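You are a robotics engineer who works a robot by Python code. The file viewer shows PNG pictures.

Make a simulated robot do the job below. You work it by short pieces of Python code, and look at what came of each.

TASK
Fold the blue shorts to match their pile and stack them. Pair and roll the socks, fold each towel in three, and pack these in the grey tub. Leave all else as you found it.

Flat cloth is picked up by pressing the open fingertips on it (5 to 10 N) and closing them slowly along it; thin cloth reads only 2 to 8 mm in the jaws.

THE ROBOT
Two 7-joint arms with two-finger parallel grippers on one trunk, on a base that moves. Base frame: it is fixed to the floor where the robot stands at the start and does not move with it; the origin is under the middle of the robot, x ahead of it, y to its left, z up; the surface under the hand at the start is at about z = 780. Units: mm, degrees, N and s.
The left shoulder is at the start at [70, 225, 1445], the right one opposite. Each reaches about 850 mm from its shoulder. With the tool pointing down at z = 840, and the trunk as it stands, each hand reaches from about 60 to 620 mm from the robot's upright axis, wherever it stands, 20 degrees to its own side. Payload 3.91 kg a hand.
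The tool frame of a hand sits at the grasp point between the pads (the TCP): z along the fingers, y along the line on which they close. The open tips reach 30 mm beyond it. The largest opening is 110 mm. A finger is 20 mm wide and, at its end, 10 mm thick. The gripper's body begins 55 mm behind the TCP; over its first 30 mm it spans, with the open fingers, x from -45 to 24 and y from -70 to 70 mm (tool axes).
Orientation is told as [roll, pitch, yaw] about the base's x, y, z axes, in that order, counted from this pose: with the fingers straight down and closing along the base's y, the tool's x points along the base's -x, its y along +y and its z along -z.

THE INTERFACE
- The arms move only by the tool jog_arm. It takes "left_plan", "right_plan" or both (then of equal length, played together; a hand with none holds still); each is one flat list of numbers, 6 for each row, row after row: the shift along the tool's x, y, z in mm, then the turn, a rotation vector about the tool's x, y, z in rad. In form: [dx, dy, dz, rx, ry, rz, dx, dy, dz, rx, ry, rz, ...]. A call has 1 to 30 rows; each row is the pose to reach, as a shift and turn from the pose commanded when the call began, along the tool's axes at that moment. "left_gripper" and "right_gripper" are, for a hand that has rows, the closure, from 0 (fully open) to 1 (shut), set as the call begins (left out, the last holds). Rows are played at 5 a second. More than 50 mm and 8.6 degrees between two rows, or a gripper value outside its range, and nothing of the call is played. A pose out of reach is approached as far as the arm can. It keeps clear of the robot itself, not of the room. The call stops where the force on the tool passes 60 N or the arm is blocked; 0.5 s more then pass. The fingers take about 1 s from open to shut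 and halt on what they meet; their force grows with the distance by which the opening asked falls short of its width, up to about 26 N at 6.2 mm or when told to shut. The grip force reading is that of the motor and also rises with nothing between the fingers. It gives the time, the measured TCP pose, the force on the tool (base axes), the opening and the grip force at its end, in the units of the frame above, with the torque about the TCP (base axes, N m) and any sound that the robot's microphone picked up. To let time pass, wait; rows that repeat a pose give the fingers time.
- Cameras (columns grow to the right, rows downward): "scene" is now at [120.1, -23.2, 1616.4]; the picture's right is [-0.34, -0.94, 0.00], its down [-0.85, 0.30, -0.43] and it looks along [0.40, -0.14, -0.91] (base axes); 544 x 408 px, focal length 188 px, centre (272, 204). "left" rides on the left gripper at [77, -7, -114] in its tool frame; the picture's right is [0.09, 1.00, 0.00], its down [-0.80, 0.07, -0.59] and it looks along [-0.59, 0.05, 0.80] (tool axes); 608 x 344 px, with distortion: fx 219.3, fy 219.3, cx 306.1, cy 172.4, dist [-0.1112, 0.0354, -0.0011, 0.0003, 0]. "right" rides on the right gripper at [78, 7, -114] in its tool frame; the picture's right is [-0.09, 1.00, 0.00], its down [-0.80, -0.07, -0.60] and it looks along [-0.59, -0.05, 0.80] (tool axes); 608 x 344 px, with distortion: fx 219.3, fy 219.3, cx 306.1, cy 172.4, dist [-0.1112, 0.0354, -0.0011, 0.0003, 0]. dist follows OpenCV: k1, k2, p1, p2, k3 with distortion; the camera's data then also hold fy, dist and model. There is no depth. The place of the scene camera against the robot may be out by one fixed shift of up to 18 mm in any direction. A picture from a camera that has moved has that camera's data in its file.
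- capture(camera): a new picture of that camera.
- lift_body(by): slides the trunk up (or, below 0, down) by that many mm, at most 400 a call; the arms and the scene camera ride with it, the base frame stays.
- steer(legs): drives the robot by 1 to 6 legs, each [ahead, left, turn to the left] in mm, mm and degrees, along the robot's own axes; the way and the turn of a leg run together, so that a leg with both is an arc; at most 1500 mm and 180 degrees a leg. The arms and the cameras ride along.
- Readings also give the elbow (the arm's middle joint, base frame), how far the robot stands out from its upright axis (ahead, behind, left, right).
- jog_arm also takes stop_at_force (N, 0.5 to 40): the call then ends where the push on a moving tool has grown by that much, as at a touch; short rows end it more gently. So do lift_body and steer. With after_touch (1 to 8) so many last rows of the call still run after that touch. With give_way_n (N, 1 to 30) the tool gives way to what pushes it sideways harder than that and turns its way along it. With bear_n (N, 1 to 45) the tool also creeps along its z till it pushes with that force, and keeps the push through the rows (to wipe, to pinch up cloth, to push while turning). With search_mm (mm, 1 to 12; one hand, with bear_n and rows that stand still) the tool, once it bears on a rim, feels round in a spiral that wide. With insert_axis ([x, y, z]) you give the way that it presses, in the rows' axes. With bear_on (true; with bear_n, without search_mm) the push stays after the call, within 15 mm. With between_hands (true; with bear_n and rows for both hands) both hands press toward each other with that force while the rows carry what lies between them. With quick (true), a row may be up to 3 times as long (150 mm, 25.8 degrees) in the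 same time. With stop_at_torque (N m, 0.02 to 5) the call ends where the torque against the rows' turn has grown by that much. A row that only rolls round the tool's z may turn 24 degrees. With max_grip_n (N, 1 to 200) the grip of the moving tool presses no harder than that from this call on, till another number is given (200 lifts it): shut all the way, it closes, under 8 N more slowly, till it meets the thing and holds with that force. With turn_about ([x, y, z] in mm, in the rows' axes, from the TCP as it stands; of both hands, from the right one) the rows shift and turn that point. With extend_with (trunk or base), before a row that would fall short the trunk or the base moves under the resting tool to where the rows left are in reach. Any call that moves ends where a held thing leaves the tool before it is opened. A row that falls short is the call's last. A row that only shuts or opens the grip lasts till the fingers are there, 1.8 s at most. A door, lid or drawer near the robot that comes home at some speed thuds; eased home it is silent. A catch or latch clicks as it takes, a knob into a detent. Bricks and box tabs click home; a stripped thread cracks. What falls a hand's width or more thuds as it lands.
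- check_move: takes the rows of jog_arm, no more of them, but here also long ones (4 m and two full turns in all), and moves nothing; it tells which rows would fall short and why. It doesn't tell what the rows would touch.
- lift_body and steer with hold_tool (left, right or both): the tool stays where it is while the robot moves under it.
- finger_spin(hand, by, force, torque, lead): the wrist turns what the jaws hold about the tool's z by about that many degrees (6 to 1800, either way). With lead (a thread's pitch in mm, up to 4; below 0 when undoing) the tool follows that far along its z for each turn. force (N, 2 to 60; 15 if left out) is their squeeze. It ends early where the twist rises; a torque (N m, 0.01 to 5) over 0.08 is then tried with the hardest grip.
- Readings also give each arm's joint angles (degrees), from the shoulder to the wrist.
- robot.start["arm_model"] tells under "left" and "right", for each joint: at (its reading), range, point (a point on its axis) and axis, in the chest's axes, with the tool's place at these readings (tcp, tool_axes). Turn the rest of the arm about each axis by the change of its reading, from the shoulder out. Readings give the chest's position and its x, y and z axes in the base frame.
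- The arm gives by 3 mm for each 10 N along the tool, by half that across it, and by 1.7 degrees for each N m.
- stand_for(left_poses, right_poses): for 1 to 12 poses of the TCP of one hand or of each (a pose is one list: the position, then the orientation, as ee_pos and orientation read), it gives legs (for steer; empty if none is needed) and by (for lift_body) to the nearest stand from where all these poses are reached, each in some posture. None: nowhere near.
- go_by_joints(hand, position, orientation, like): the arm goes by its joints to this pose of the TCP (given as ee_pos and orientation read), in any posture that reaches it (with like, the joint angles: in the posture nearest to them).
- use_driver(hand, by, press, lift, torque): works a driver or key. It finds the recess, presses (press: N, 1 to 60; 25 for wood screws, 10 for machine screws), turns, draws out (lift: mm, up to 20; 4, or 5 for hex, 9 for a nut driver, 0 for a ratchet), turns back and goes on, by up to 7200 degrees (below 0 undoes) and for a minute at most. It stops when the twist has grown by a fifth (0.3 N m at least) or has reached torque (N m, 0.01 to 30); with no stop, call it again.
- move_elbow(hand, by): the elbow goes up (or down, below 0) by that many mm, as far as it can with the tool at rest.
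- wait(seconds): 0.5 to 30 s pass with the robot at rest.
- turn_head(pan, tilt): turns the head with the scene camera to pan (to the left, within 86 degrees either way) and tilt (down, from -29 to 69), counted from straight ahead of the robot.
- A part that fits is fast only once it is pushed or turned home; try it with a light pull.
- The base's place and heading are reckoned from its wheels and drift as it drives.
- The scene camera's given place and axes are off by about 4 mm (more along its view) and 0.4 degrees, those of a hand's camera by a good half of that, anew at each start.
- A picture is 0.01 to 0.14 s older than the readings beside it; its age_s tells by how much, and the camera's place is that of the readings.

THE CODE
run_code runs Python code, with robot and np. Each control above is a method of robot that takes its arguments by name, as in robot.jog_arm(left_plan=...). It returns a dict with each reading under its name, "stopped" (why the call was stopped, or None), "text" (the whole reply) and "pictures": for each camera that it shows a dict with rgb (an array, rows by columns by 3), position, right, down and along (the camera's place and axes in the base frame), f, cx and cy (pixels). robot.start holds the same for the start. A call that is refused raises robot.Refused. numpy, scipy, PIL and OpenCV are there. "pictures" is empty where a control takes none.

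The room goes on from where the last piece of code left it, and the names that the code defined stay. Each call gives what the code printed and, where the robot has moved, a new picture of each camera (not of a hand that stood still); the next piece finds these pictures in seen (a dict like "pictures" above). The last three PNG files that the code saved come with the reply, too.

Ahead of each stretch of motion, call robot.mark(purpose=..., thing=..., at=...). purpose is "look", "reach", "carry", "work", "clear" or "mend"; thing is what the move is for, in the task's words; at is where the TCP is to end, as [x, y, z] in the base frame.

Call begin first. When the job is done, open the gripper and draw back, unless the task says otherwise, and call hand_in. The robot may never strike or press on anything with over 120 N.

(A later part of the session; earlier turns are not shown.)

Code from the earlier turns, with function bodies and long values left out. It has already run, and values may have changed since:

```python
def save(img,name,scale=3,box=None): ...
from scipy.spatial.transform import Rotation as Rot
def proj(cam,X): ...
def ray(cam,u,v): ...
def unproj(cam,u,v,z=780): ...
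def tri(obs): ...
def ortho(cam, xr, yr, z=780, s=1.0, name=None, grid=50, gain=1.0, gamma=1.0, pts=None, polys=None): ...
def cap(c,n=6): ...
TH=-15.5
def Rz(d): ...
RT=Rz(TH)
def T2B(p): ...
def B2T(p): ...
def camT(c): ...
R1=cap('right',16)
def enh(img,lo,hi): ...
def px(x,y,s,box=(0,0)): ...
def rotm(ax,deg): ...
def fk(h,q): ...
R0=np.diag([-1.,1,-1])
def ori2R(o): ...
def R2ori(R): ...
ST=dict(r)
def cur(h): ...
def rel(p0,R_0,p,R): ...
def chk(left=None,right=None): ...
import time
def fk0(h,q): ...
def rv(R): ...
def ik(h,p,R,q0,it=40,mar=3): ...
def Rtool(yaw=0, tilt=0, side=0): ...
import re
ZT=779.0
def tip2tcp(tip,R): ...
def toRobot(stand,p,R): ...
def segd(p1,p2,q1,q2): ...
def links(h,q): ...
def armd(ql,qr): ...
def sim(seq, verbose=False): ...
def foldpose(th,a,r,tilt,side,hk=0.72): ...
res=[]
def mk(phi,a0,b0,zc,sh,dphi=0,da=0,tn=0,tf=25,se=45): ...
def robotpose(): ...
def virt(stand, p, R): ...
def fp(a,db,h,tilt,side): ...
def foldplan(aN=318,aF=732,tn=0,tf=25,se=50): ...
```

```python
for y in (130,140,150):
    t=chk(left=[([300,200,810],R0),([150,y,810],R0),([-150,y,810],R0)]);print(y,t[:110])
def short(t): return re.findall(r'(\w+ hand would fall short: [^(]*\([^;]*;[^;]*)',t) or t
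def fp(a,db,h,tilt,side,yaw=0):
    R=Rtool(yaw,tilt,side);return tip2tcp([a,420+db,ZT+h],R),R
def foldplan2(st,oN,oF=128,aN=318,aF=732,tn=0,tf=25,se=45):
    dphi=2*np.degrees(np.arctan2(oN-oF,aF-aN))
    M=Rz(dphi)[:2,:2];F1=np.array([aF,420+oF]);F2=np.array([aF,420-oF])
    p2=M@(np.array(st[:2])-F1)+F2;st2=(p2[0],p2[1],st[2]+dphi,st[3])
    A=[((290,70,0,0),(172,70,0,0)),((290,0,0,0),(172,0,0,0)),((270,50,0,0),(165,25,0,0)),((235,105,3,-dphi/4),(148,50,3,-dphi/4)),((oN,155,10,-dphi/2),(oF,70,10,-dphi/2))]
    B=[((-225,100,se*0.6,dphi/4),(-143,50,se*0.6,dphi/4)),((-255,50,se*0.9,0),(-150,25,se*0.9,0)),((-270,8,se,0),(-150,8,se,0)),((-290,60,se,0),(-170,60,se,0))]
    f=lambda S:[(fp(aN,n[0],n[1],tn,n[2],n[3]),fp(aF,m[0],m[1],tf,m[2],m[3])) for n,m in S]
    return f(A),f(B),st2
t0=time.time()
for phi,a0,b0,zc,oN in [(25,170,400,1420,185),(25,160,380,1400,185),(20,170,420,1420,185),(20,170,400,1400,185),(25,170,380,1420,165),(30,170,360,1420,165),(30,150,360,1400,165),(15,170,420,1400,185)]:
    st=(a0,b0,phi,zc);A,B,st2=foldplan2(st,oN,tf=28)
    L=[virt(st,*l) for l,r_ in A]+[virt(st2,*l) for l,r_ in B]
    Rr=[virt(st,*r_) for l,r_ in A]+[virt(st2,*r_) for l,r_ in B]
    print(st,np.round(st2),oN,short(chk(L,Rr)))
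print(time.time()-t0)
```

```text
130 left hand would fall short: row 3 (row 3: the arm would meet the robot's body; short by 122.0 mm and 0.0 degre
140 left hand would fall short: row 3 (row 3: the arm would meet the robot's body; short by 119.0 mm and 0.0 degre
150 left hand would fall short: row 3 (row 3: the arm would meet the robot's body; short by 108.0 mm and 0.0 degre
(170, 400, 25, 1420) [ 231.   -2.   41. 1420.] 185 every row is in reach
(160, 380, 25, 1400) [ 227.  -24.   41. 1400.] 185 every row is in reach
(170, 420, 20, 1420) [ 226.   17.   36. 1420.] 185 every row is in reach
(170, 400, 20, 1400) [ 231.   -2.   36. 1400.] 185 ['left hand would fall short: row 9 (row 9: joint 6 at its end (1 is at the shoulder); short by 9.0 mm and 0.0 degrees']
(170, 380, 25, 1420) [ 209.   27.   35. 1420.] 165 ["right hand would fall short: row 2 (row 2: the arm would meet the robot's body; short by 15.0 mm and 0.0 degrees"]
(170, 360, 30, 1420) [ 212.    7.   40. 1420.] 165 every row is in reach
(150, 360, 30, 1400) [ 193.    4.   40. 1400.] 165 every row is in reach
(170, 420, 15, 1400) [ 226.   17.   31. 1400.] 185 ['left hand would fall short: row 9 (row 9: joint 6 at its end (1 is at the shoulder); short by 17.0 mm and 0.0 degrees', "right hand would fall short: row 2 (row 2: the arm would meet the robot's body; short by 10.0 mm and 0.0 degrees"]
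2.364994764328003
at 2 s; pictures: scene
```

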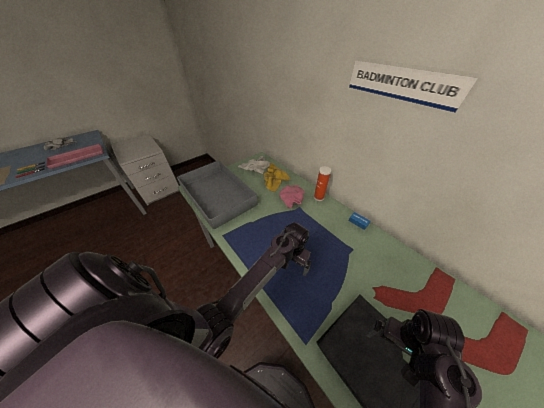

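```python
def upd(r):
    global ST
    for k,v in r.items():
        if k!='pictures': ST[k]=v
    return r
def standT():
    x,y,hd,zc=robotpose();p=B2T([x,y,0]);return (p[0],p[1],hd-TH,zc)
def leg_to(a,b,phi):
    a0,b0,p0,_=standT();d=(Rz(p0).T@np.array([a-a0,b-b0,0]))[:2];t=np.radians(phi-p0)
    if abs(t)>1e-4:
        V=np.array([[np.sin(t),-(1-np.cos(t))],[1-np.cos(t),np.sin(t)]])/t;d=np.linalg.solve(V,d)
    return [float(d[0]),float(d[1]),float(phi-p0)]
def curT(h):
    p,R=cur(h);return RT.T@p,RT.T@R
def tipT(h):
    p,R=curT(h);return p+30*R[:,2]
def show(r=None):
    s='t %.1f stand %s'%(ST['t'],np.round(standT(),1))
    if r is not None and r.get('stopped'): s+=' STOPPED: %s'%r['stopped']
    for h in ('left','right'):
        p,R=curT(h)
        s+='\n %s tip %s ori %s F %s w %.1f gf %.1f q %s'%(h,np.round(tipT(h),1),np.round(R2ori(R),1),np.round(RT.T@np.array(ST[h+'_wrist_force']),1),ST[h+'_grip_width'],ST[h+'_grip_force'],np.round(ST[h+'_joint angles']).astype(int))
    if r is not None:
        known=('t:','left_','right_','trunk travel','robot x','stands out','chest ','head pan')
        ex=[l for l in r['text'].split('\n') if not l.startswith(known)]
        if ex: s+='\n '+' | '.join(ex)
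    print(s)
st=(150,365,29,1395);A,B,st2=foldplan2(st,170,tf=28)
for d in ([0,0],[15,0],[0,15],[0,-15],[-15,0]):
    s1=(st[0]+d[0],st[1]+d[1],st[2],st[3]);s2=(st2[0]+d[0],st2[1]+d[1],st2[2],st2[3])
    print(d,short(chk([virt(s1,*l) for l,r_ in A]+[virt(s2,*l) for l,r_ in B],[virt(s1,*r_) for l,r_ in A]+[virt(s2,*r_) for l,r_ in B])))
print(st2)
t0=time.time()
robot.mark(purpose="reach",thing="blue shorts",at=[float(x) for x in T2B([480,777,930])])
lg=leg_to(*st[:3]);print(lg)
r=upd(robot.steer(legs=[lg]));show(r)
r=upd(robot.turn_head(pan=-15,tilt=62));show(r)
print(time.time()-t0)
S2=cap('scene');L2=cap('left');R2=cap('right')
_=ortho(camT(S2),(200,1050),(-100,1350),781,1.1,'o0.png',50,1.5,1.0)
_=ortho(camT(R2),(200,1050),(-100,1350),781,1.1,'o1.png',50,1.5,1.0)
```

```text
[0, 0] every row is in reach
[15, 0] ['left hand would fall short: row 9 (row 9: joint 6 at its end (1 is at the shoulder); short by 5.0 mm and 0.0 degrees']
[0, 15] ['left hand would fall short: row 9 (row 9: joint 6 at its end (1 is at the shoulder); short by 5.0 mm and 0.0 degrees']
[0, -15] every row is in reach
[-15, 0] every row is in reach
(np.float64(198.6099792099792), np.float64(-4.155509355509366), np.float64(40.58559299006432), 1395)
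[277.89863919607006, 277.8932811087291, 13.4]
t 4.7 stand [ 148.6  358.5   29.9 1444.9]
 left tip [469.8 772.5 900.1] ori [-0.1  0.2 29.8] F [-0.7  0.4  0.3] w 110.0 gf 0.0 q [  7   0  -3  82  -4 -89   7]
 right tip [586.1 406.8 952.8] ori [ 0.   0.1 29.8] F [ 1.6 -0.4  0.2] w 110.0 gf 0.0 q [ -8  -2  -4 106 -15 -98  18]
t 6.3 stand [ 148.6  358.5   29.9 1444.8]
 left tip [469.7 771.9 900.3] ori [-0.   0.2 29.7] F [-0.7 -0.9 -0.9] w 110.0 gf 0.1 q [  7   0  -3  82  -4 -89   7]
 right tip [585.9 406.1 952.8] ori [ 0.   0.1 29.8] F [1.9 0.3 0.2] w 110.0 gf 0.1 q [ -8  -2  -4 106 -15 -98  18]
4.0563154220581055
at 6 s; pictures: scene, right, left, o0.png, o1.png
```

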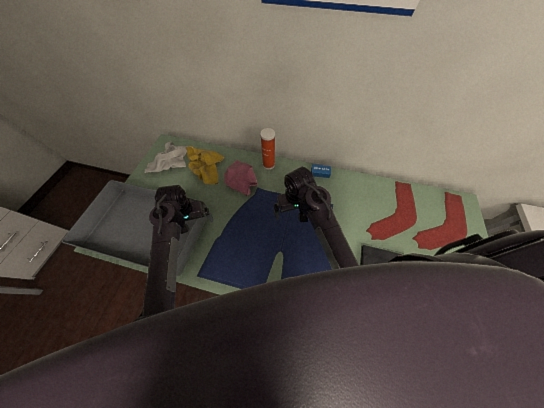

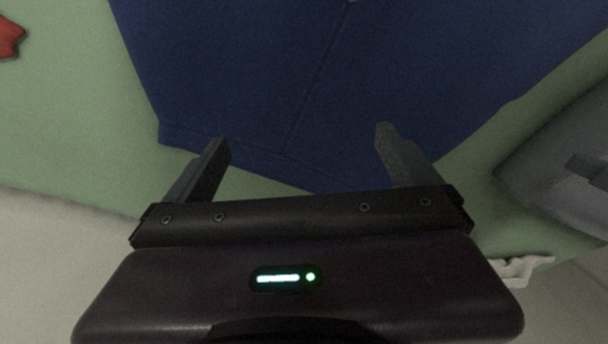

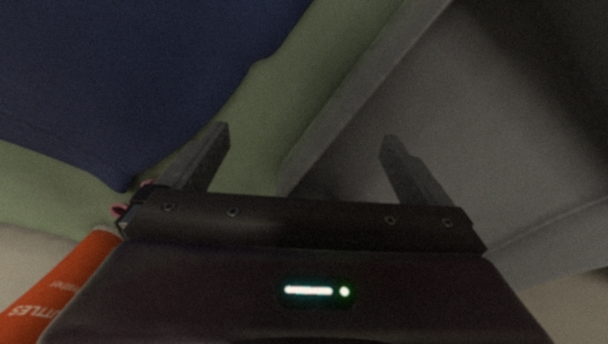

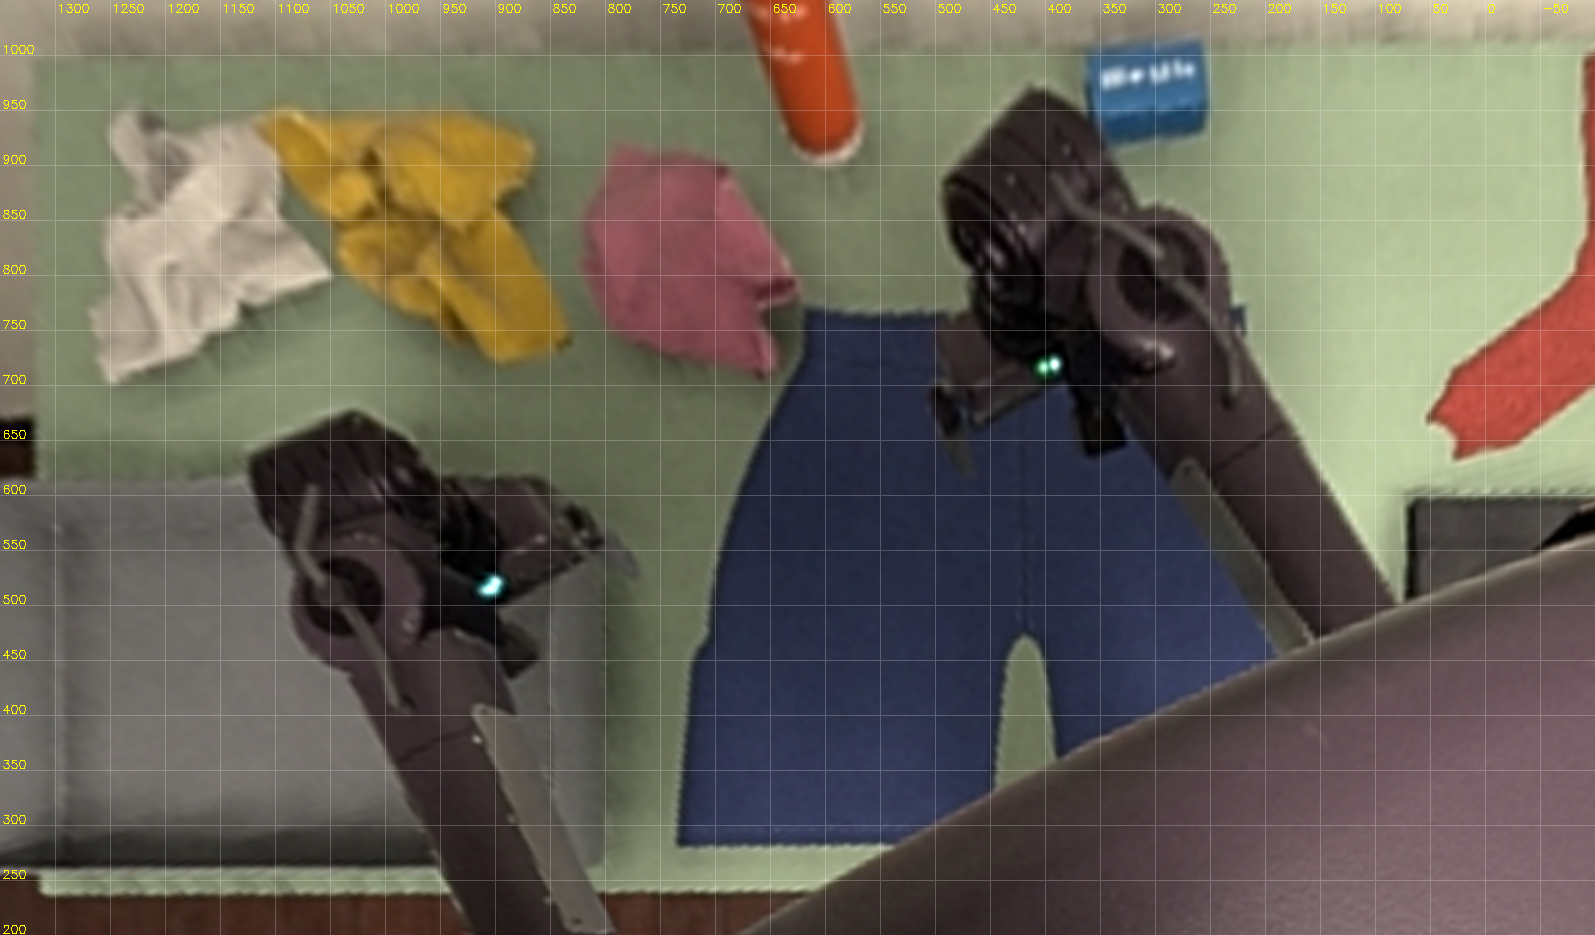

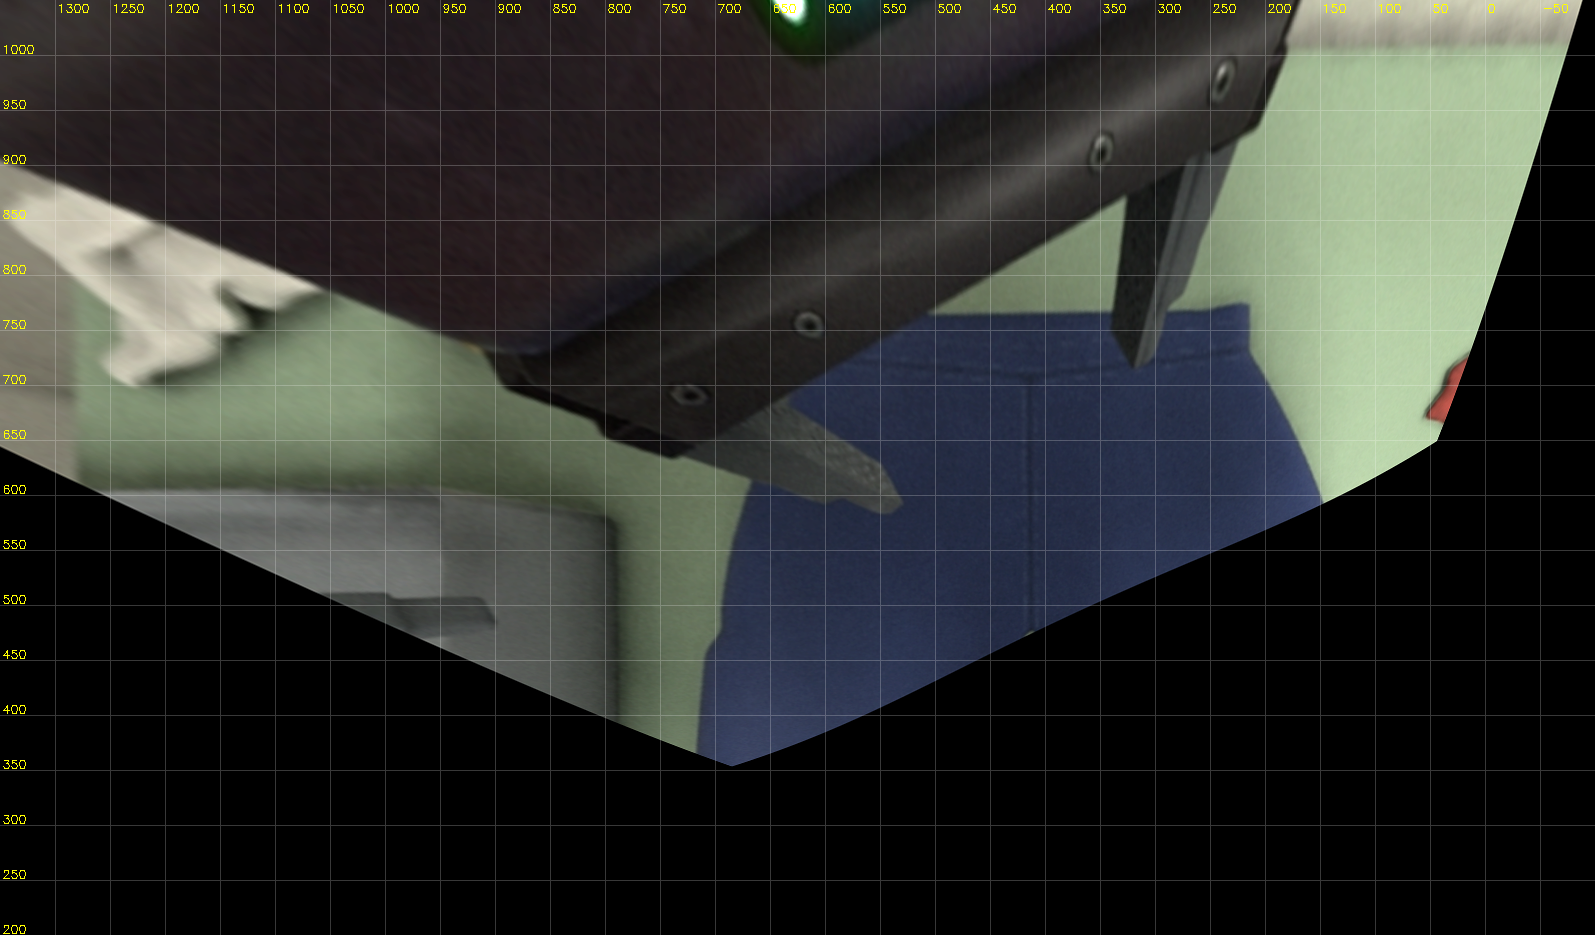

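```python
from scipy.optimize import least_squares
from scipy.interpolate import PchipInterpolator
# --- right camera correction
obs=[(R1,782,(473,405),(473,420)),(R1,782,(478,126),(476,131)),(R1,782,(455,110),(455,115)),(R1,782,(720,606),(728,620)),
     (R2,781,(476,413),(473,419)),(R2,781,(774,215),(772,220)),(R2,781,(478,696),(475,707)),(R2,781,(670,53),(665,54))]
def corr(c,x):
    d=dict(c);M=np.stack([c['right'],c['down'],c['along']],1);M2=M@Rot.from_rotvec(x[:3]).as_matrix()
    d['right'],d['down'],d['along']=M2.T;d['position']=c['position']+M@x[3:];return d
def f(x):
    o=[]
    for c,z,a,b in obs:
        c=camT(c);uv=proj(c,[*a,z]);o+=list(proj(corr(c,x),[*b,781])-uv)
    return np.r_[o,x[3:]/2,x[:3]/0.01]
s=least_squares(f,np.zeros(6),x_scale=[.01]*3+[1]*3);print(np.degrees(s.x[:3]),s.x[3:],s.fun.round(1))
CORR={'right':s.x,'left':np.zeros(6),'scene':np.zeros(6)}
def look(c,n=6): return camT(corr(cap(c,n),CORR[c]))
# --- motion helpers: poses are (tip, R) in the table frame
def rows_for(wps,vmax=42,wmax=7.5,nmin=2,ease=True):
    # wps: dict hand -> list of (tip,R); same length; returns dict hand -> list of (tcp,R)
    K={h:[(tipT(h),curT(h)[1])]+[(np.array(p,float),R) for p,R in L] for h,L in wps.items()}
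    n=len(next(iter(K.values())))
    seg=np.array([max(max(np.linalg.norm(tip2tcp(*L[i+1])-tip2tcp(*L[i]))/vmax,np.degrees(np.linalg.norm(rv(L[i][1].T@L[i+1][1])))/wmax,0.15) for L in K.values()) for i in range(n-1)])
    s=np.r_[0,np.cumsum(seg)]
    F={}
    for h,L in K.items():
        P_=np.array([p for p,R in L]);Q=Rot.from_matrix(np.array([R for p,R in L])).as_quat()
        for i in range(1,n):
            if Q[i]@Q[i-1]<0:Q[i]*=-1
        F[h]=(PchipInterpolator(s,P_),PchipInterpolator(s,Q))
    N=max(nmin,int(np.ceil(s[-1]+(1 if ease else 0))))
    while True:
        w=np.ones(N)
        if ease and N>=3: w[0]=0.55;w[-1]=0.45
        u=np.cumsum(w)/w.sum()*s[-1]
        out={};ok=True
        for h,(fp_,fq) in F.items():
            L=[];pp,Rp=curT(h)
            for t in u:
                q=fq(t);R=Rot.from_quat(q/np.linalg.norm(q)).as_matrix();p=tip2tcp(fp_(t),R)
                if np.linalg.norm(p-pp)>49 or np.degrees(np.linalg.norm(rv(Rp.T@R)))>8.4: ok=False
                L.append((p,R));pp,Rp=p,R
            out[h]=L
        if ok: return out
        N+=1
def plan_kw(out):
    kw={}
    for h,L in out.items():
        p0,Rr=curT(h);kw[h+'_plan']=[float(x) for p,R in L for x in rel(p0,Rr,p,R)]
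    return kw
def gw(w): return float(np.clip(1-w/110,0,1))
def move(left=None,right=None,wl=None,wr=None,vmax=42,wmax=7.5,nmin=2,ease=True,dry=False,force=False,quiet=False,**kw):
    wps={h:L for h,L in (('left',left),('right',right)) if L is not None}
    out=rows_for(wps,vmax,wmax,nmin,ease);N=len(next(iter(out.values())))
    idx=np.unique(np.linspace(0,N-1,min(N,30)).round().astype(int))
    t=robot.check_move(**plan_kw({h:[L[i] for i in idx] for h,L in out.items()}))['text']
    if dry or ('every row' not in t and not force):
        print('rows',N,t)
        if dry: return 'every row' in t
        raise RuntimeError('not in reach')
    for k in range(0,N,30):
        a=plan_kw({h:L[k:k+30] for h,L in out.items()})
        if k==0:
            if wl is not None:a['left_gripper']=gw(wl)
            if wr is not None:a['right_gripper']=gw(wr)
        r=upd(robot.jog_arm(**a,**kw))
        if r['stopped']: break
    if not quiet or r['stopped']: show(r)
    return r
def mark(purpose,thing,tip): robot.mark(purpose=purpose,thing=thing,at=[float(round(x)) for x in T2B(np.array(tip,float)+[0,0,30])])
RN=Rtool(0,0,0);RF=Rtool(0,28,0)
mark("reach","blue shorts",[316,708,ZT+50])
move(left=[([400,730,905],Rtool(15)),([316,708,ZT+100],RN)],right=[([660,500,925],Rtool(15,14)),([725,590,ZT+100],RF)],wl=50,wr=50)
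r=upd(robot.lift_body(by=-50));show(r)
S3=look('scene');L3=look('left');R3=look('right')
_=ortho(L3,(220,420),(580,830),781,4,'o0.png',25,2.0,1.0,pts=[tipT('left')])
_=ortho(R3,(620,850),(460,740),781,4,'o1.png',25,2.0,1.0,pts=[tipT('right')])
```

```text
[0.34619932 0.15476037 0.42070274] [ 2.66176922  2.24052401 -2.98278235] [ 1.3 -0.7 -0.6 -1.3 -1.2  0.  -0.7  0.2  0.8  1.7  1.8  1.4  0.9  0.5
 -0.8 -0.8  1.3  1.1 -1.5  0.6  0.3  0.7]
t 8.8 stand [ 148.6  358.5   29.9 1444.7]
 left tip [316.3 708.1 879.1] ori [-0.  -0.2  0.1] F [ 1.1 -1.5 -0.6] w 50.2 gf 0.0 q [-24   2   2 107 -20 -83 -12]
 right tip [724.1 590.2 880.2] ori [ -0.1 -27.8   0.3] F [ 2.4 -1.7 -2.9] w 50.4 gf 0.0 q [ 30  -2 -43  48  18 -61  54]
 left joints allow a turn about the tool's z of: [260.0, -180.0] | right joints allow a turn about the tool's z of: [40.0, -360.0]
t 10.0 stand [ 148.6  358.5   29.9 1394.5]
 left tip [315.2 707.6 829.1] ori [-0.1 -0.2  0.1] F [-0.5 -3.   0.4] w 50.2 gf 0.0 q [-24   2   3 107 -21 -83 -11]
 right tip [723.8 590.  830.1] ori [ -0.1 -27.8   0.3] F [ 0.8 -0.7 -0.3] w 50.4 gf 0.0 q [ 30  -2 -43  48  17 -61  55]
at 10 s; pictures: scene, right, left, o0.png, o1.png
```

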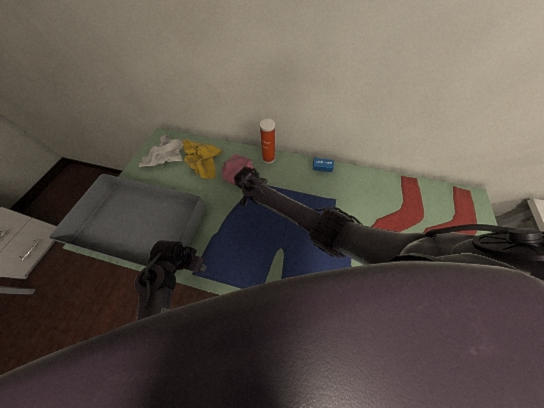

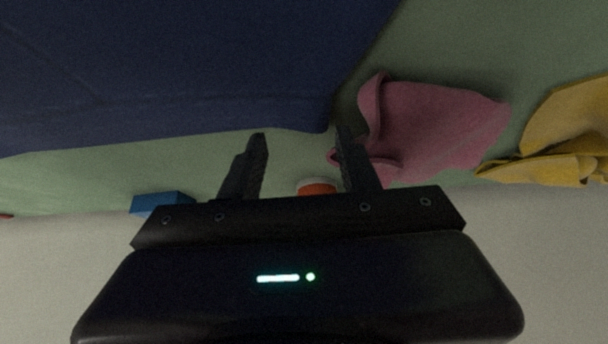

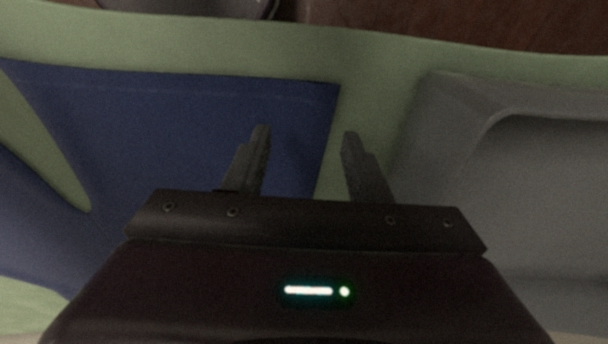

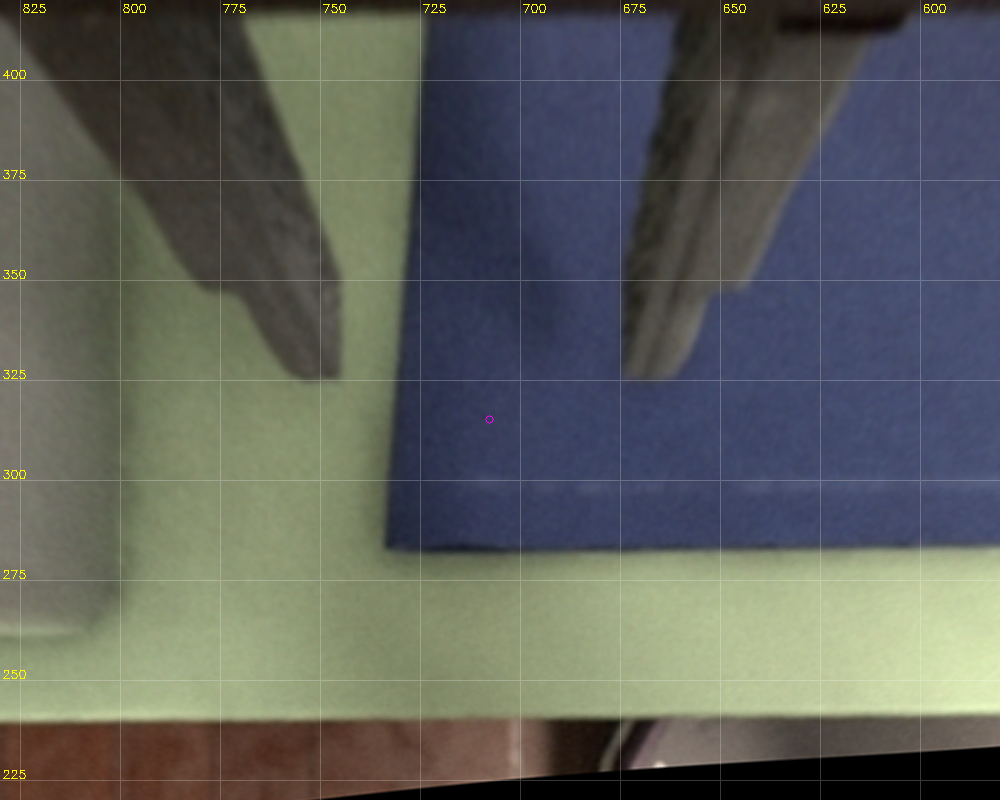

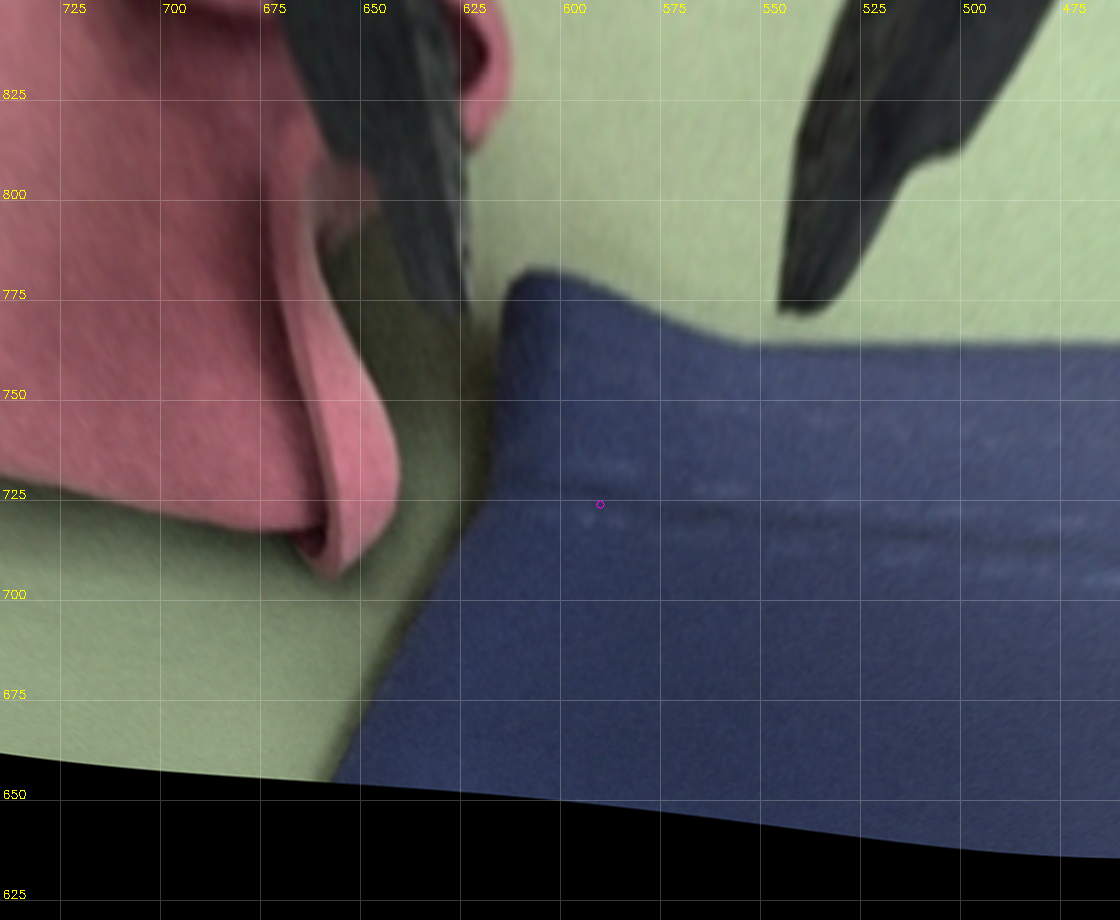

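```python
def still(hands,n,wl=None,wr=None,quiet=False,**kw):
    a={h+'_plan':[0.0]*(6*n) for h in hands}
    if wl is not None:a['left_gripper']=gw(wl)
    if wr is not None:a['right_gripper']=gw(wr)
    r=upd(robot.jog_arm(**a,**kw))
    if not quiet or r['stopped']: show(r)
    return r
mark("reach","blue shorts",[310,708,ZT])
move(left=[([310,708,790],RN)],right=[([733,593,796],RF)],vmax=20)
r=still(['left','right'],7,bear_n=7)
save(np.hstack([look('left')['rgb'][40:260,170:440],look('right')['rgb'][40:260,170:440]]),'a.png',3)
```

```text
t 11.6 stand [ 148.6  358.5   29.9 1394.5]
 left tip [310.5 707.6 790.6] ori [-0.  -0.2  0.1] F [ 0.8  0.1 -1.2] w 50.2 gf 0.0 q [-23   5   0 100 -19 -76 -10]
 right tip [733.7 593.  796.3] ori [ -0.  -28.3  -0.3] F [ 0.6  1.3 -2.1] w 50.4 gf 0.0 q [ 35  -7 -42  32  15 -52  58]
 left joints allow a turn about the tool's z of: [260.0, -110.0] | right joints allow a turn about the tool's z of: [30.0, -320.0]
t 14.0 stand [ 148.6  358.5   29.9 1394.6]
 left tip [310.8 707.8 782.3] ori [0.  0.  0.1] F [ 0.9 -1.3  7.6] w 49.9 gf 0.0 q [-22   5   0  98 -18 -75 -10]
 right tip [739.3 593.3 787. ] ori [ -0.2 -28.1   0. ] F [ 0.3 -1.5  5.6] w 40.9 gf 1.2 q [ 39 -10 -41  21  12 -47  60]
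 left joints allow a turn about the tool's z of: [260.0, -100.0] | right joints allow a turn about the tool's z of: [20.0, -280.0]
at 14 s; pictures: scene, right, left, a.png
```

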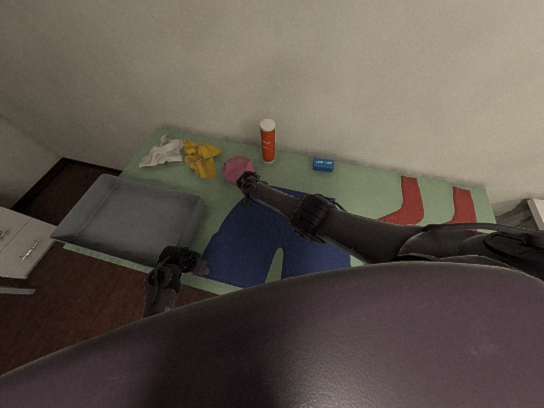

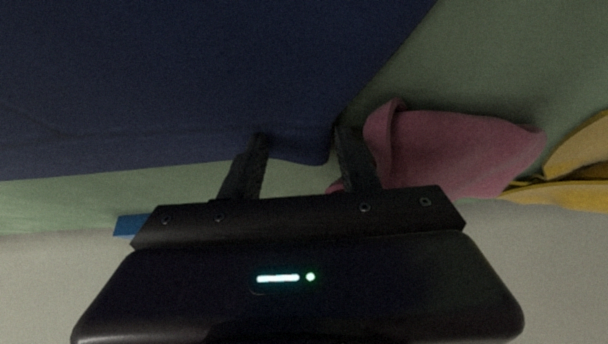

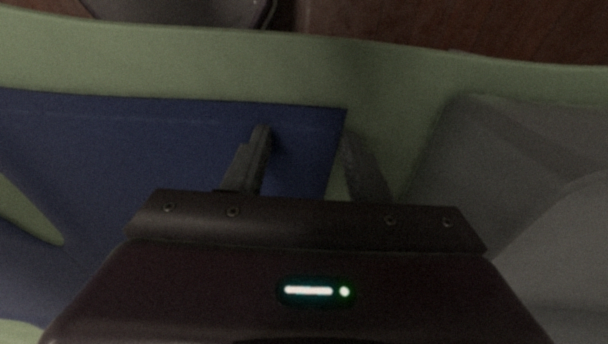

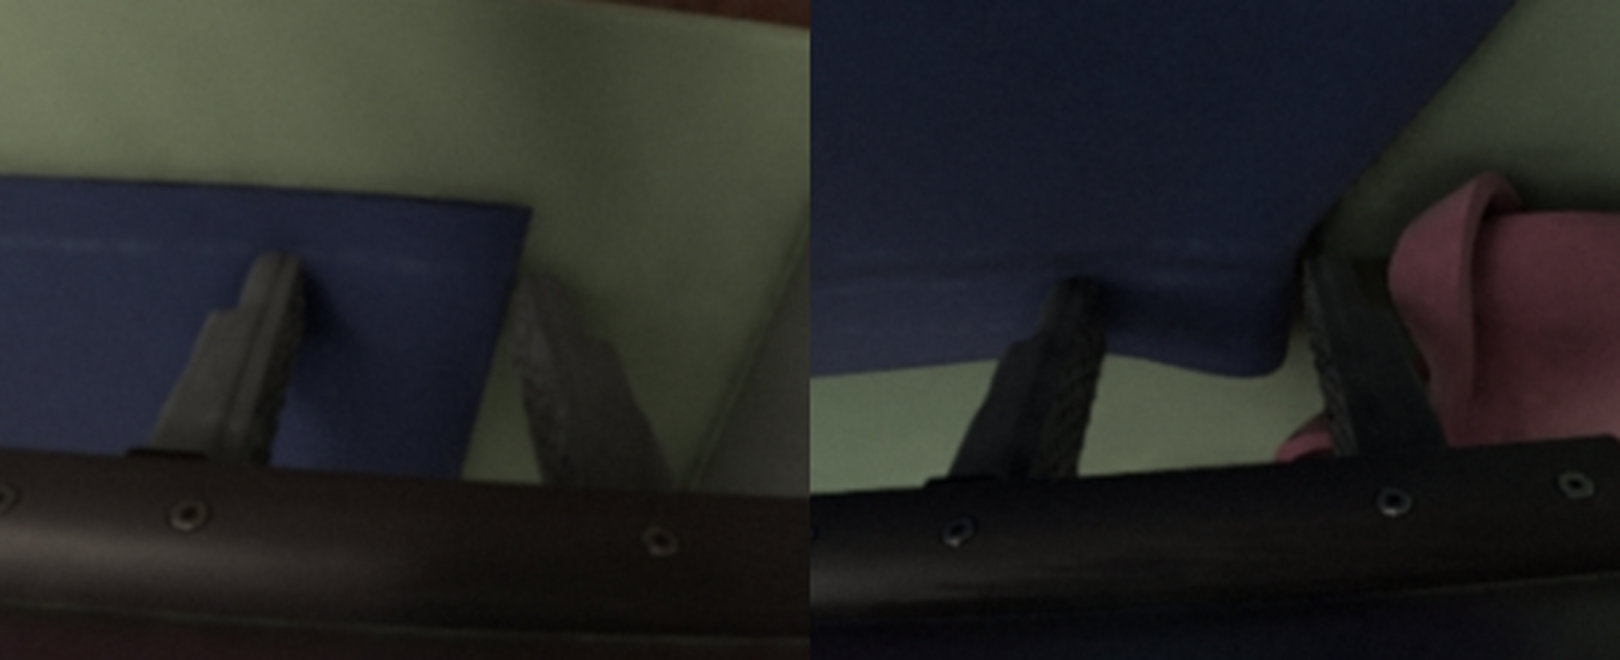

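```python
t0=time.time()
r=still(['left','right'],8,wl=0,wr=0,bear_n=7,max_grip_n=25)
print(time.time()-t0)
def hands(name='a.png',g=1.8,box=(150,20,460,260),s=2.6,hs=('left','right')):
    ims=[np.clip(look(h,4)['rgb'][box[1]:box[3],box[0]:box[2]]*g,0,255).astype(np.uint8) for h in hs]
    save(np.hstack(ims),name,s)
hands()
```

```text
t 21.0 stand [ 148.6  358.5   29.9 1394.6]
 left tip [311.5 707.8 782.3] ori [-0.1 -0.2 -0.1] F [-0.4 -0.5  7.2] w 10.8 gf 22.3 q [-22   5   0  98 -18 -75 -10]
 right tip [740.7 594.6 787.7] ori [  0.  -28.6  -0.1] F [-0.3  0.   7.6] w 6.8 gf 11.3 q [ 39 -11 -41  20  13 -46  60]
 left joints allow a turn about the tool's z of: [260.0, -100.0] | right joints allow a turn about the tool's z of: [20.0, -280.0]
111.03036403656006
at 21 s; pictures: scene, right, left, a.png
```

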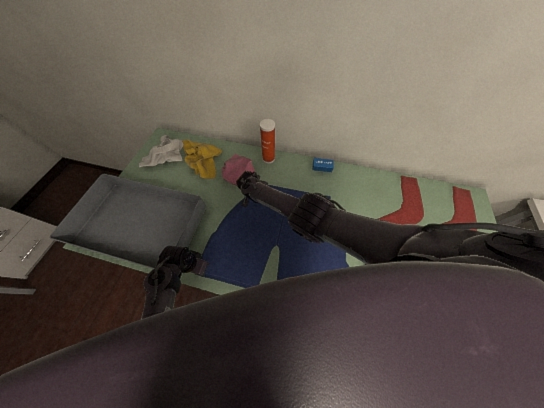

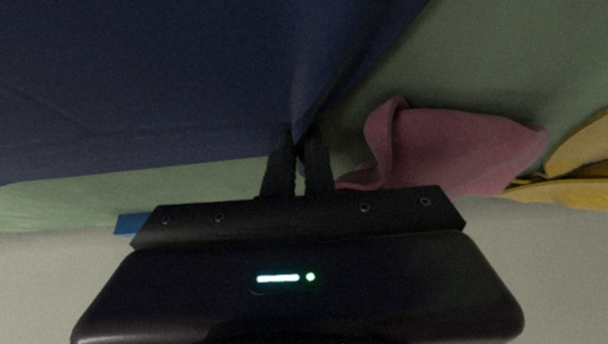

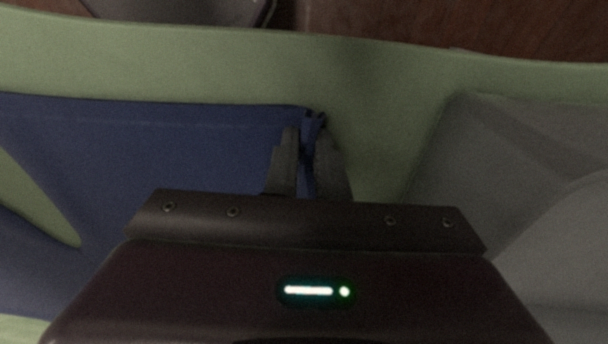

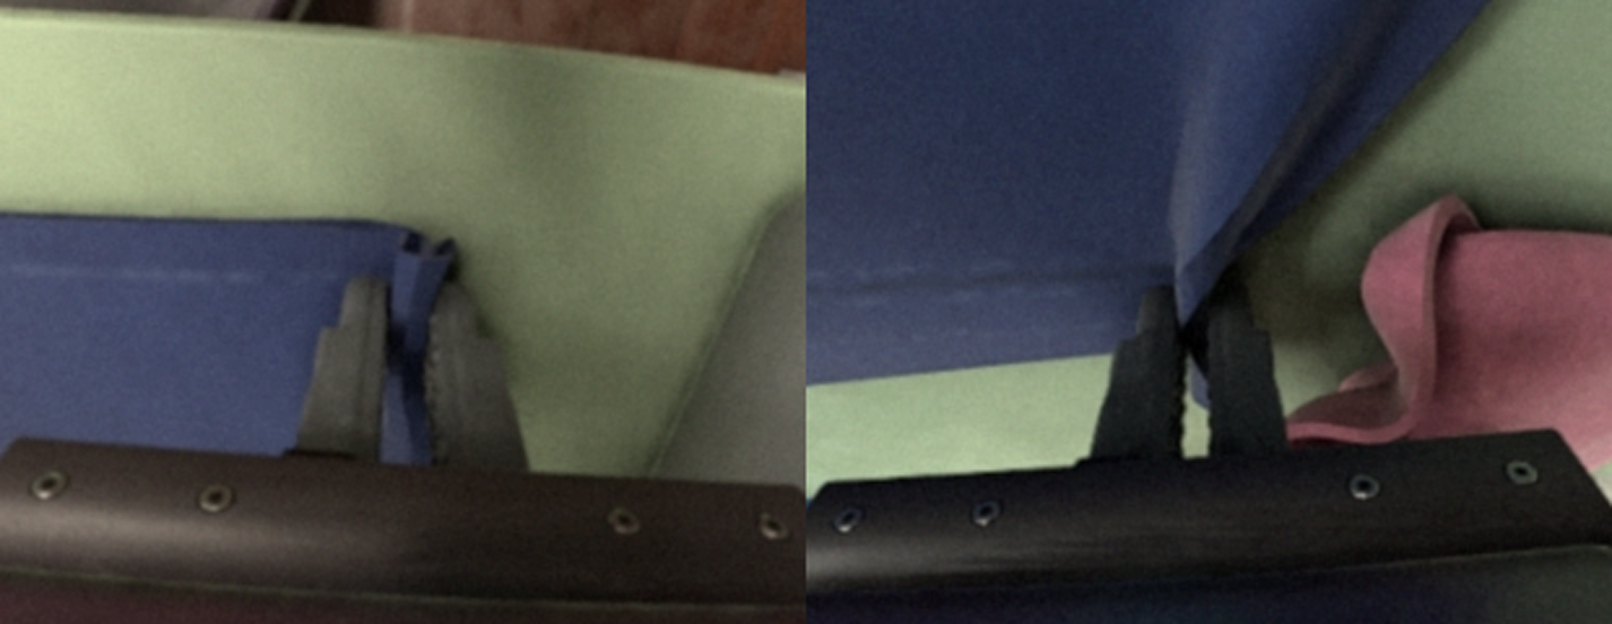

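```python
S4=look('scene',3)
_=ortho(S4,(220,850),(50,850),781,1.5,'o0.png',50,2.0,1.0)
_=ortho(look('right',3),(620,850),(150,740),781,2,'o1.png',25,2.0,1.0)
_=ortho(look('left',3),(220,520),(300,780),781,2,'o2.png',25,2.0,1.0)
```

```text
at 21 s; pictures: o0.png, o1.png, o2.png
```

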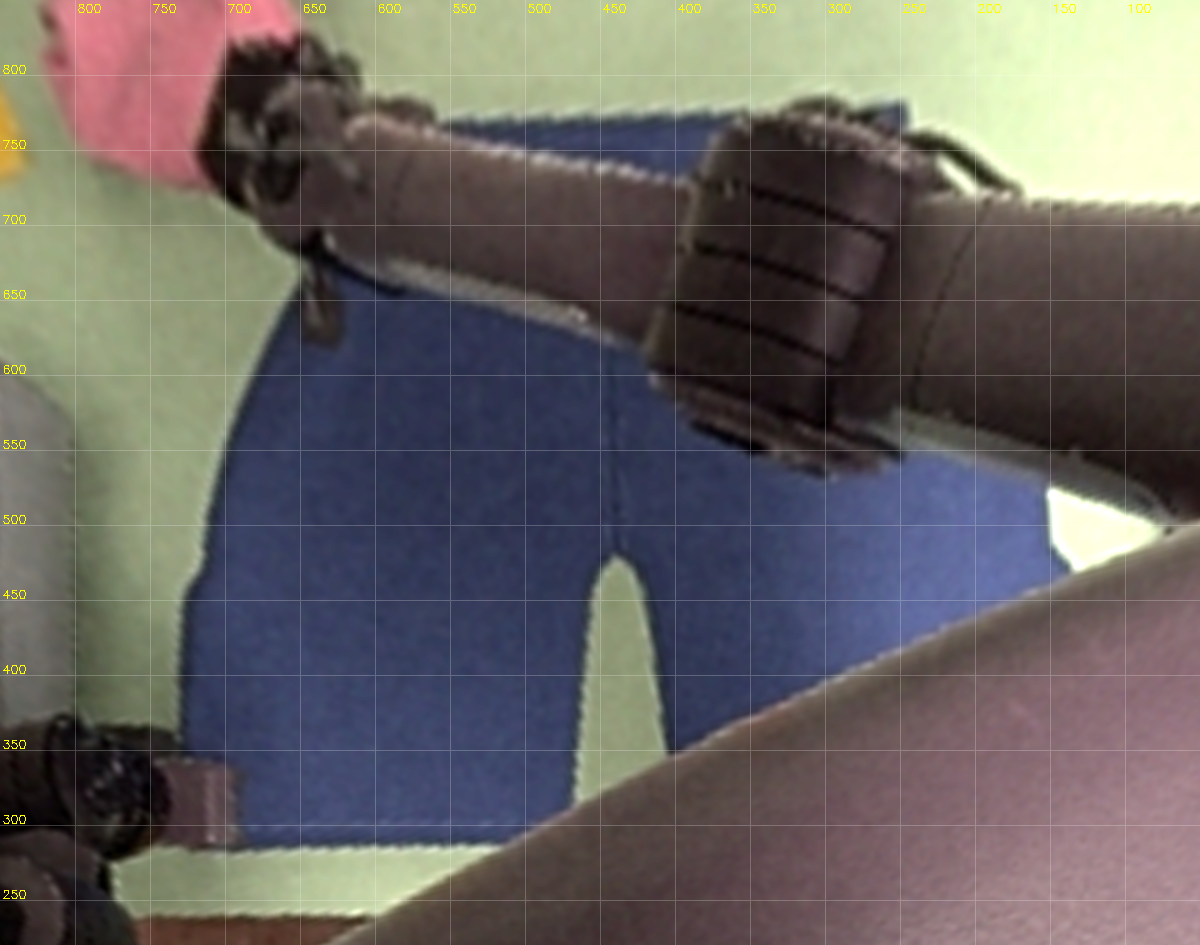

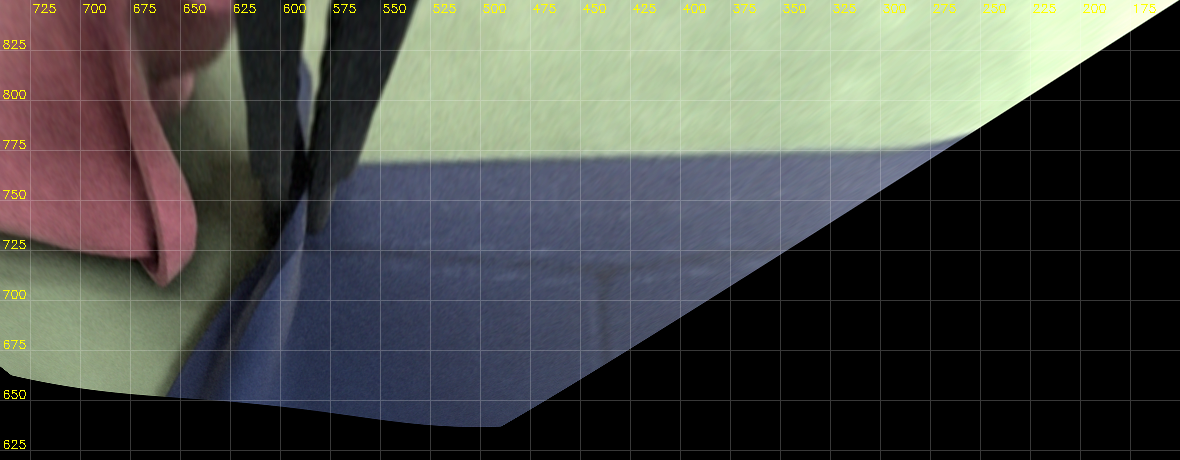

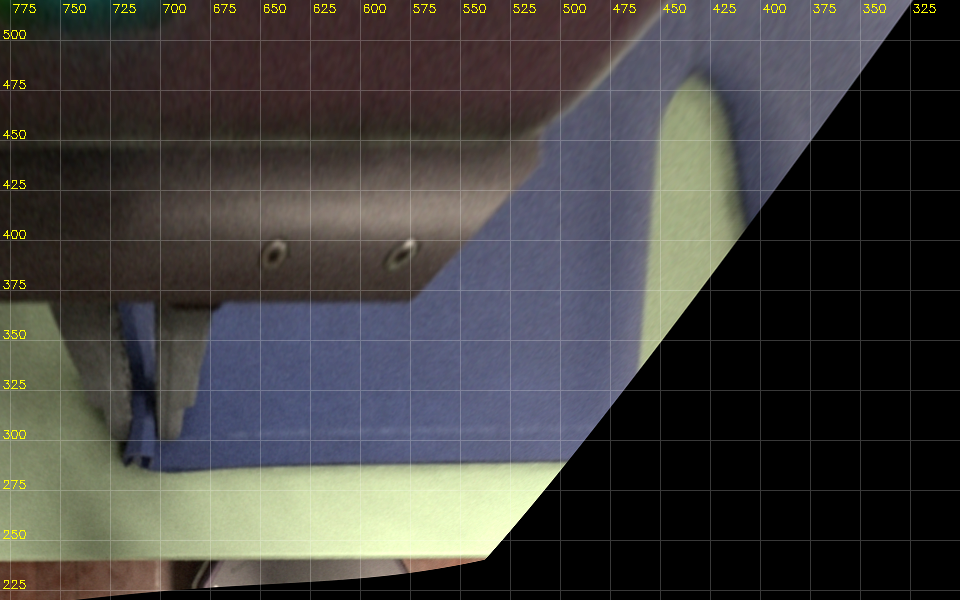

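```python
def P_(a,b,h,tilt=0,side=0,yaw=0): return ([a,b,ZT+h],Rtool(yaw,tilt,side))
N1=np.array([315,436+165.]);F1=np.array([739,443+122.]);N2=np.array([319,436-165.]);F2=np.array([743,443-122.])
ang=lambda v:np.degrees(np.arctan2(v[1],v[0]))
dphi=ang(F2-N2)-ang(F1-N1);st=standT();M=Rz(dphi)[:2,:2];p2=M@(np.array(st[:2])-F1)+F2;st2=(p2[0],p2[1],st[2]+dphi,st[3]);print(dphi,st2)
AL=[P_(312,692,55),P_(313,660,115,0,4,-3),P_(*N1,172,0,10,-dphi/2)]
AR=[P_(740,588,28,28),P_(740,579,55,28,4,-3),P_(*F1,80,28,10,-dphi/2)]
BL=[P_(320,215,105,0,28,3),P_(321,185,55,0,40),P_(321,172,14,0,45),P_(321,152,55,0,45)]
BR=[P_(745,308,55,28,28,3),P_(746,302,32,28,40),P_(747,299,16,28,45),P_(747,280,55,28,45)]
tc=lambda L:[(tip2tcp(p,R),R) for p,R in L]
print(short(chk([virt(st,*p) for p in tc(AL)]+[virt(st2,*p) for p in tc(BL)],[virt(st,*p) for p in tc(AR)]+[virt(st2,*p) for p in tc(BR)])))
mark("work","blue shorts",AL[-1][0])
t0=time.time()
move(left=AL,right=AR,vmax=30,max_grip_n=200)
print(time.time()-t0)
```

```text
11.578613484317628 (np.float64(206.0383800244474), np.float64(0.24611541932210912), np.float64(41.47861348431763), 1394.6)
['left hand would fall short: row 4, 5, 6, 7 (row 4: joint 5, 7 at its end (1 is at the shoulder); short by 51.0 mm and 10.0 degrees']
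t 26.3 stand [ 148.6  358.5   29.9 1394.3]
 left tip [315.3 599.5 947.4] ori [10.1  0.4 -5.7] F [-0.4 -0.   0.3] w 10.3 gf 22.0 q [  74   27 -113  126  -84  -33  158]
 right tip [738.8 562.3 855.5] ori [ 10.  -27.5  -5.9] F [ 1.5 -0.9 -2.1] w 5.1 gf 26.0 q [ 20   4 -33  66  14 -60  53]
 left joints allow a turn about the tool's z of: [340.0, -10.0] | right joints allow a turn about the tool's z of: [50.0, -360.0]
83.87720012664795
at 26 s; pictures: scene, right, left
```

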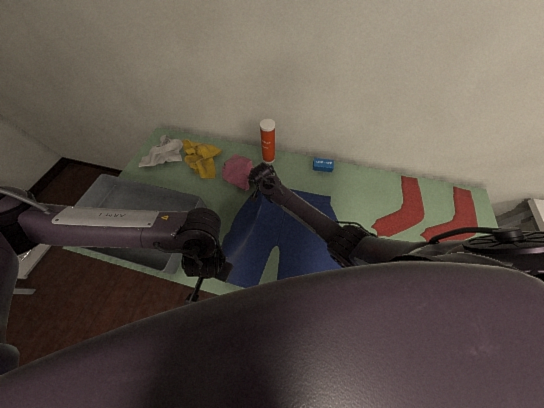

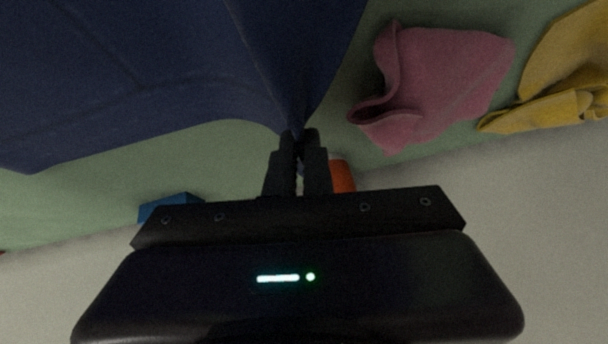

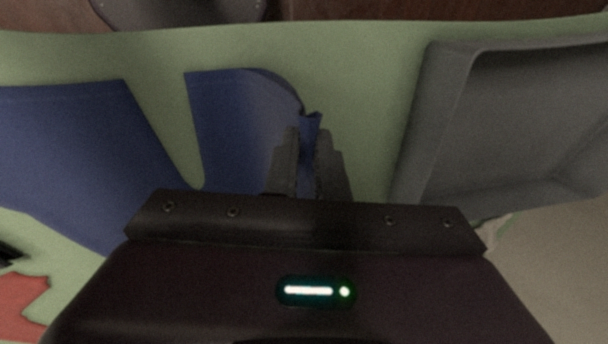

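```python
st=standT()
def chk2(st2,BL,BR,n=None):
    return short(chk([virt(st2,*p) for p in tc(BL)],[virt(st2,*p) for p in tc(BR)] if BR else None))
print(ST['left_elbow'],ST['right_elbow'])
print(chk2(st2,BL,BR))
for se in (45,35,25,10):
  for tn in (0,-10,-20):
    BL_=[P_(320,215,105,tn*0.5,10+(se-10)*.4,3),P_(321,185,55,tn,10+(se-10)*.8),P_(321,172,14,tn,se),P_(321,152,55,tn,se)]
    print(se,tn,chk2(st2,BL_,BR))
```

```text
[474.0, 719.0, 1312.0] [478.0, 122.0, 1119.0]
['left hand would fall short: row 1, 2, 3, 4 (row 1: joint 5, 7 at its end (1 is at the shoulder); short by 50.0 mm and 10.0 degrees']
45 0 ['left hand would fall short: row 1, 2, 3, 4 (row 1: joint 5, 7 at its end (1 is at the shoulder); short by 34.0 mm and 6.0 degrees']
45 -10 ['left hand would fall short: row 1, 2, 3, 4 (row 1: joint 5, 7 at its end (1 is at the shoulder); short by 23.0 mm and 4.0 degrees']
45 -20 ["left hand would fall short: row 2, 3, 4 (row 2: the arm would meet the robot's body; short by 45.0 mm and 12.0 degrees"]
35 0 ['left hand would fall short: row 1, 2, 3, 4 (row 1: joint 5, 7 at its end (1 is at the shoulder); short by 11.0 mm and 2.0 degrees']
35 -10 ["left hand would fall short: row 2, 3, 4 (row 2: the arm would meet the robot's body; short by 17.0 mm and 3.0 degrees"]
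35 -20 ["left hand would fall short: row 2, 3, 4 (row 2: the arm would meet the robot's body; short by 23.0 mm and 5.0 degrees"]
25 0 ['left hand would fall short: row 4 (row 4: joint 5, 7 at its end (1 is at the shoulder); short by 25.0 mm and 0.0 degrees']
25 -10 ["left hand would fall short: row 4 (row 4: the arm would meet the robot's body; short by 37.0 mm and 0.0 degrees"]
25 -20 ["left hand would fall short: row 3, 4 (row 3: the arm would meet the robot's body; short by 30.0 mm and 2.0 degrees"]
10 0 every row is in reach
10 -10 every row is in reach
10 -20 every row is in reach
at 28 s; pictures: scene
```

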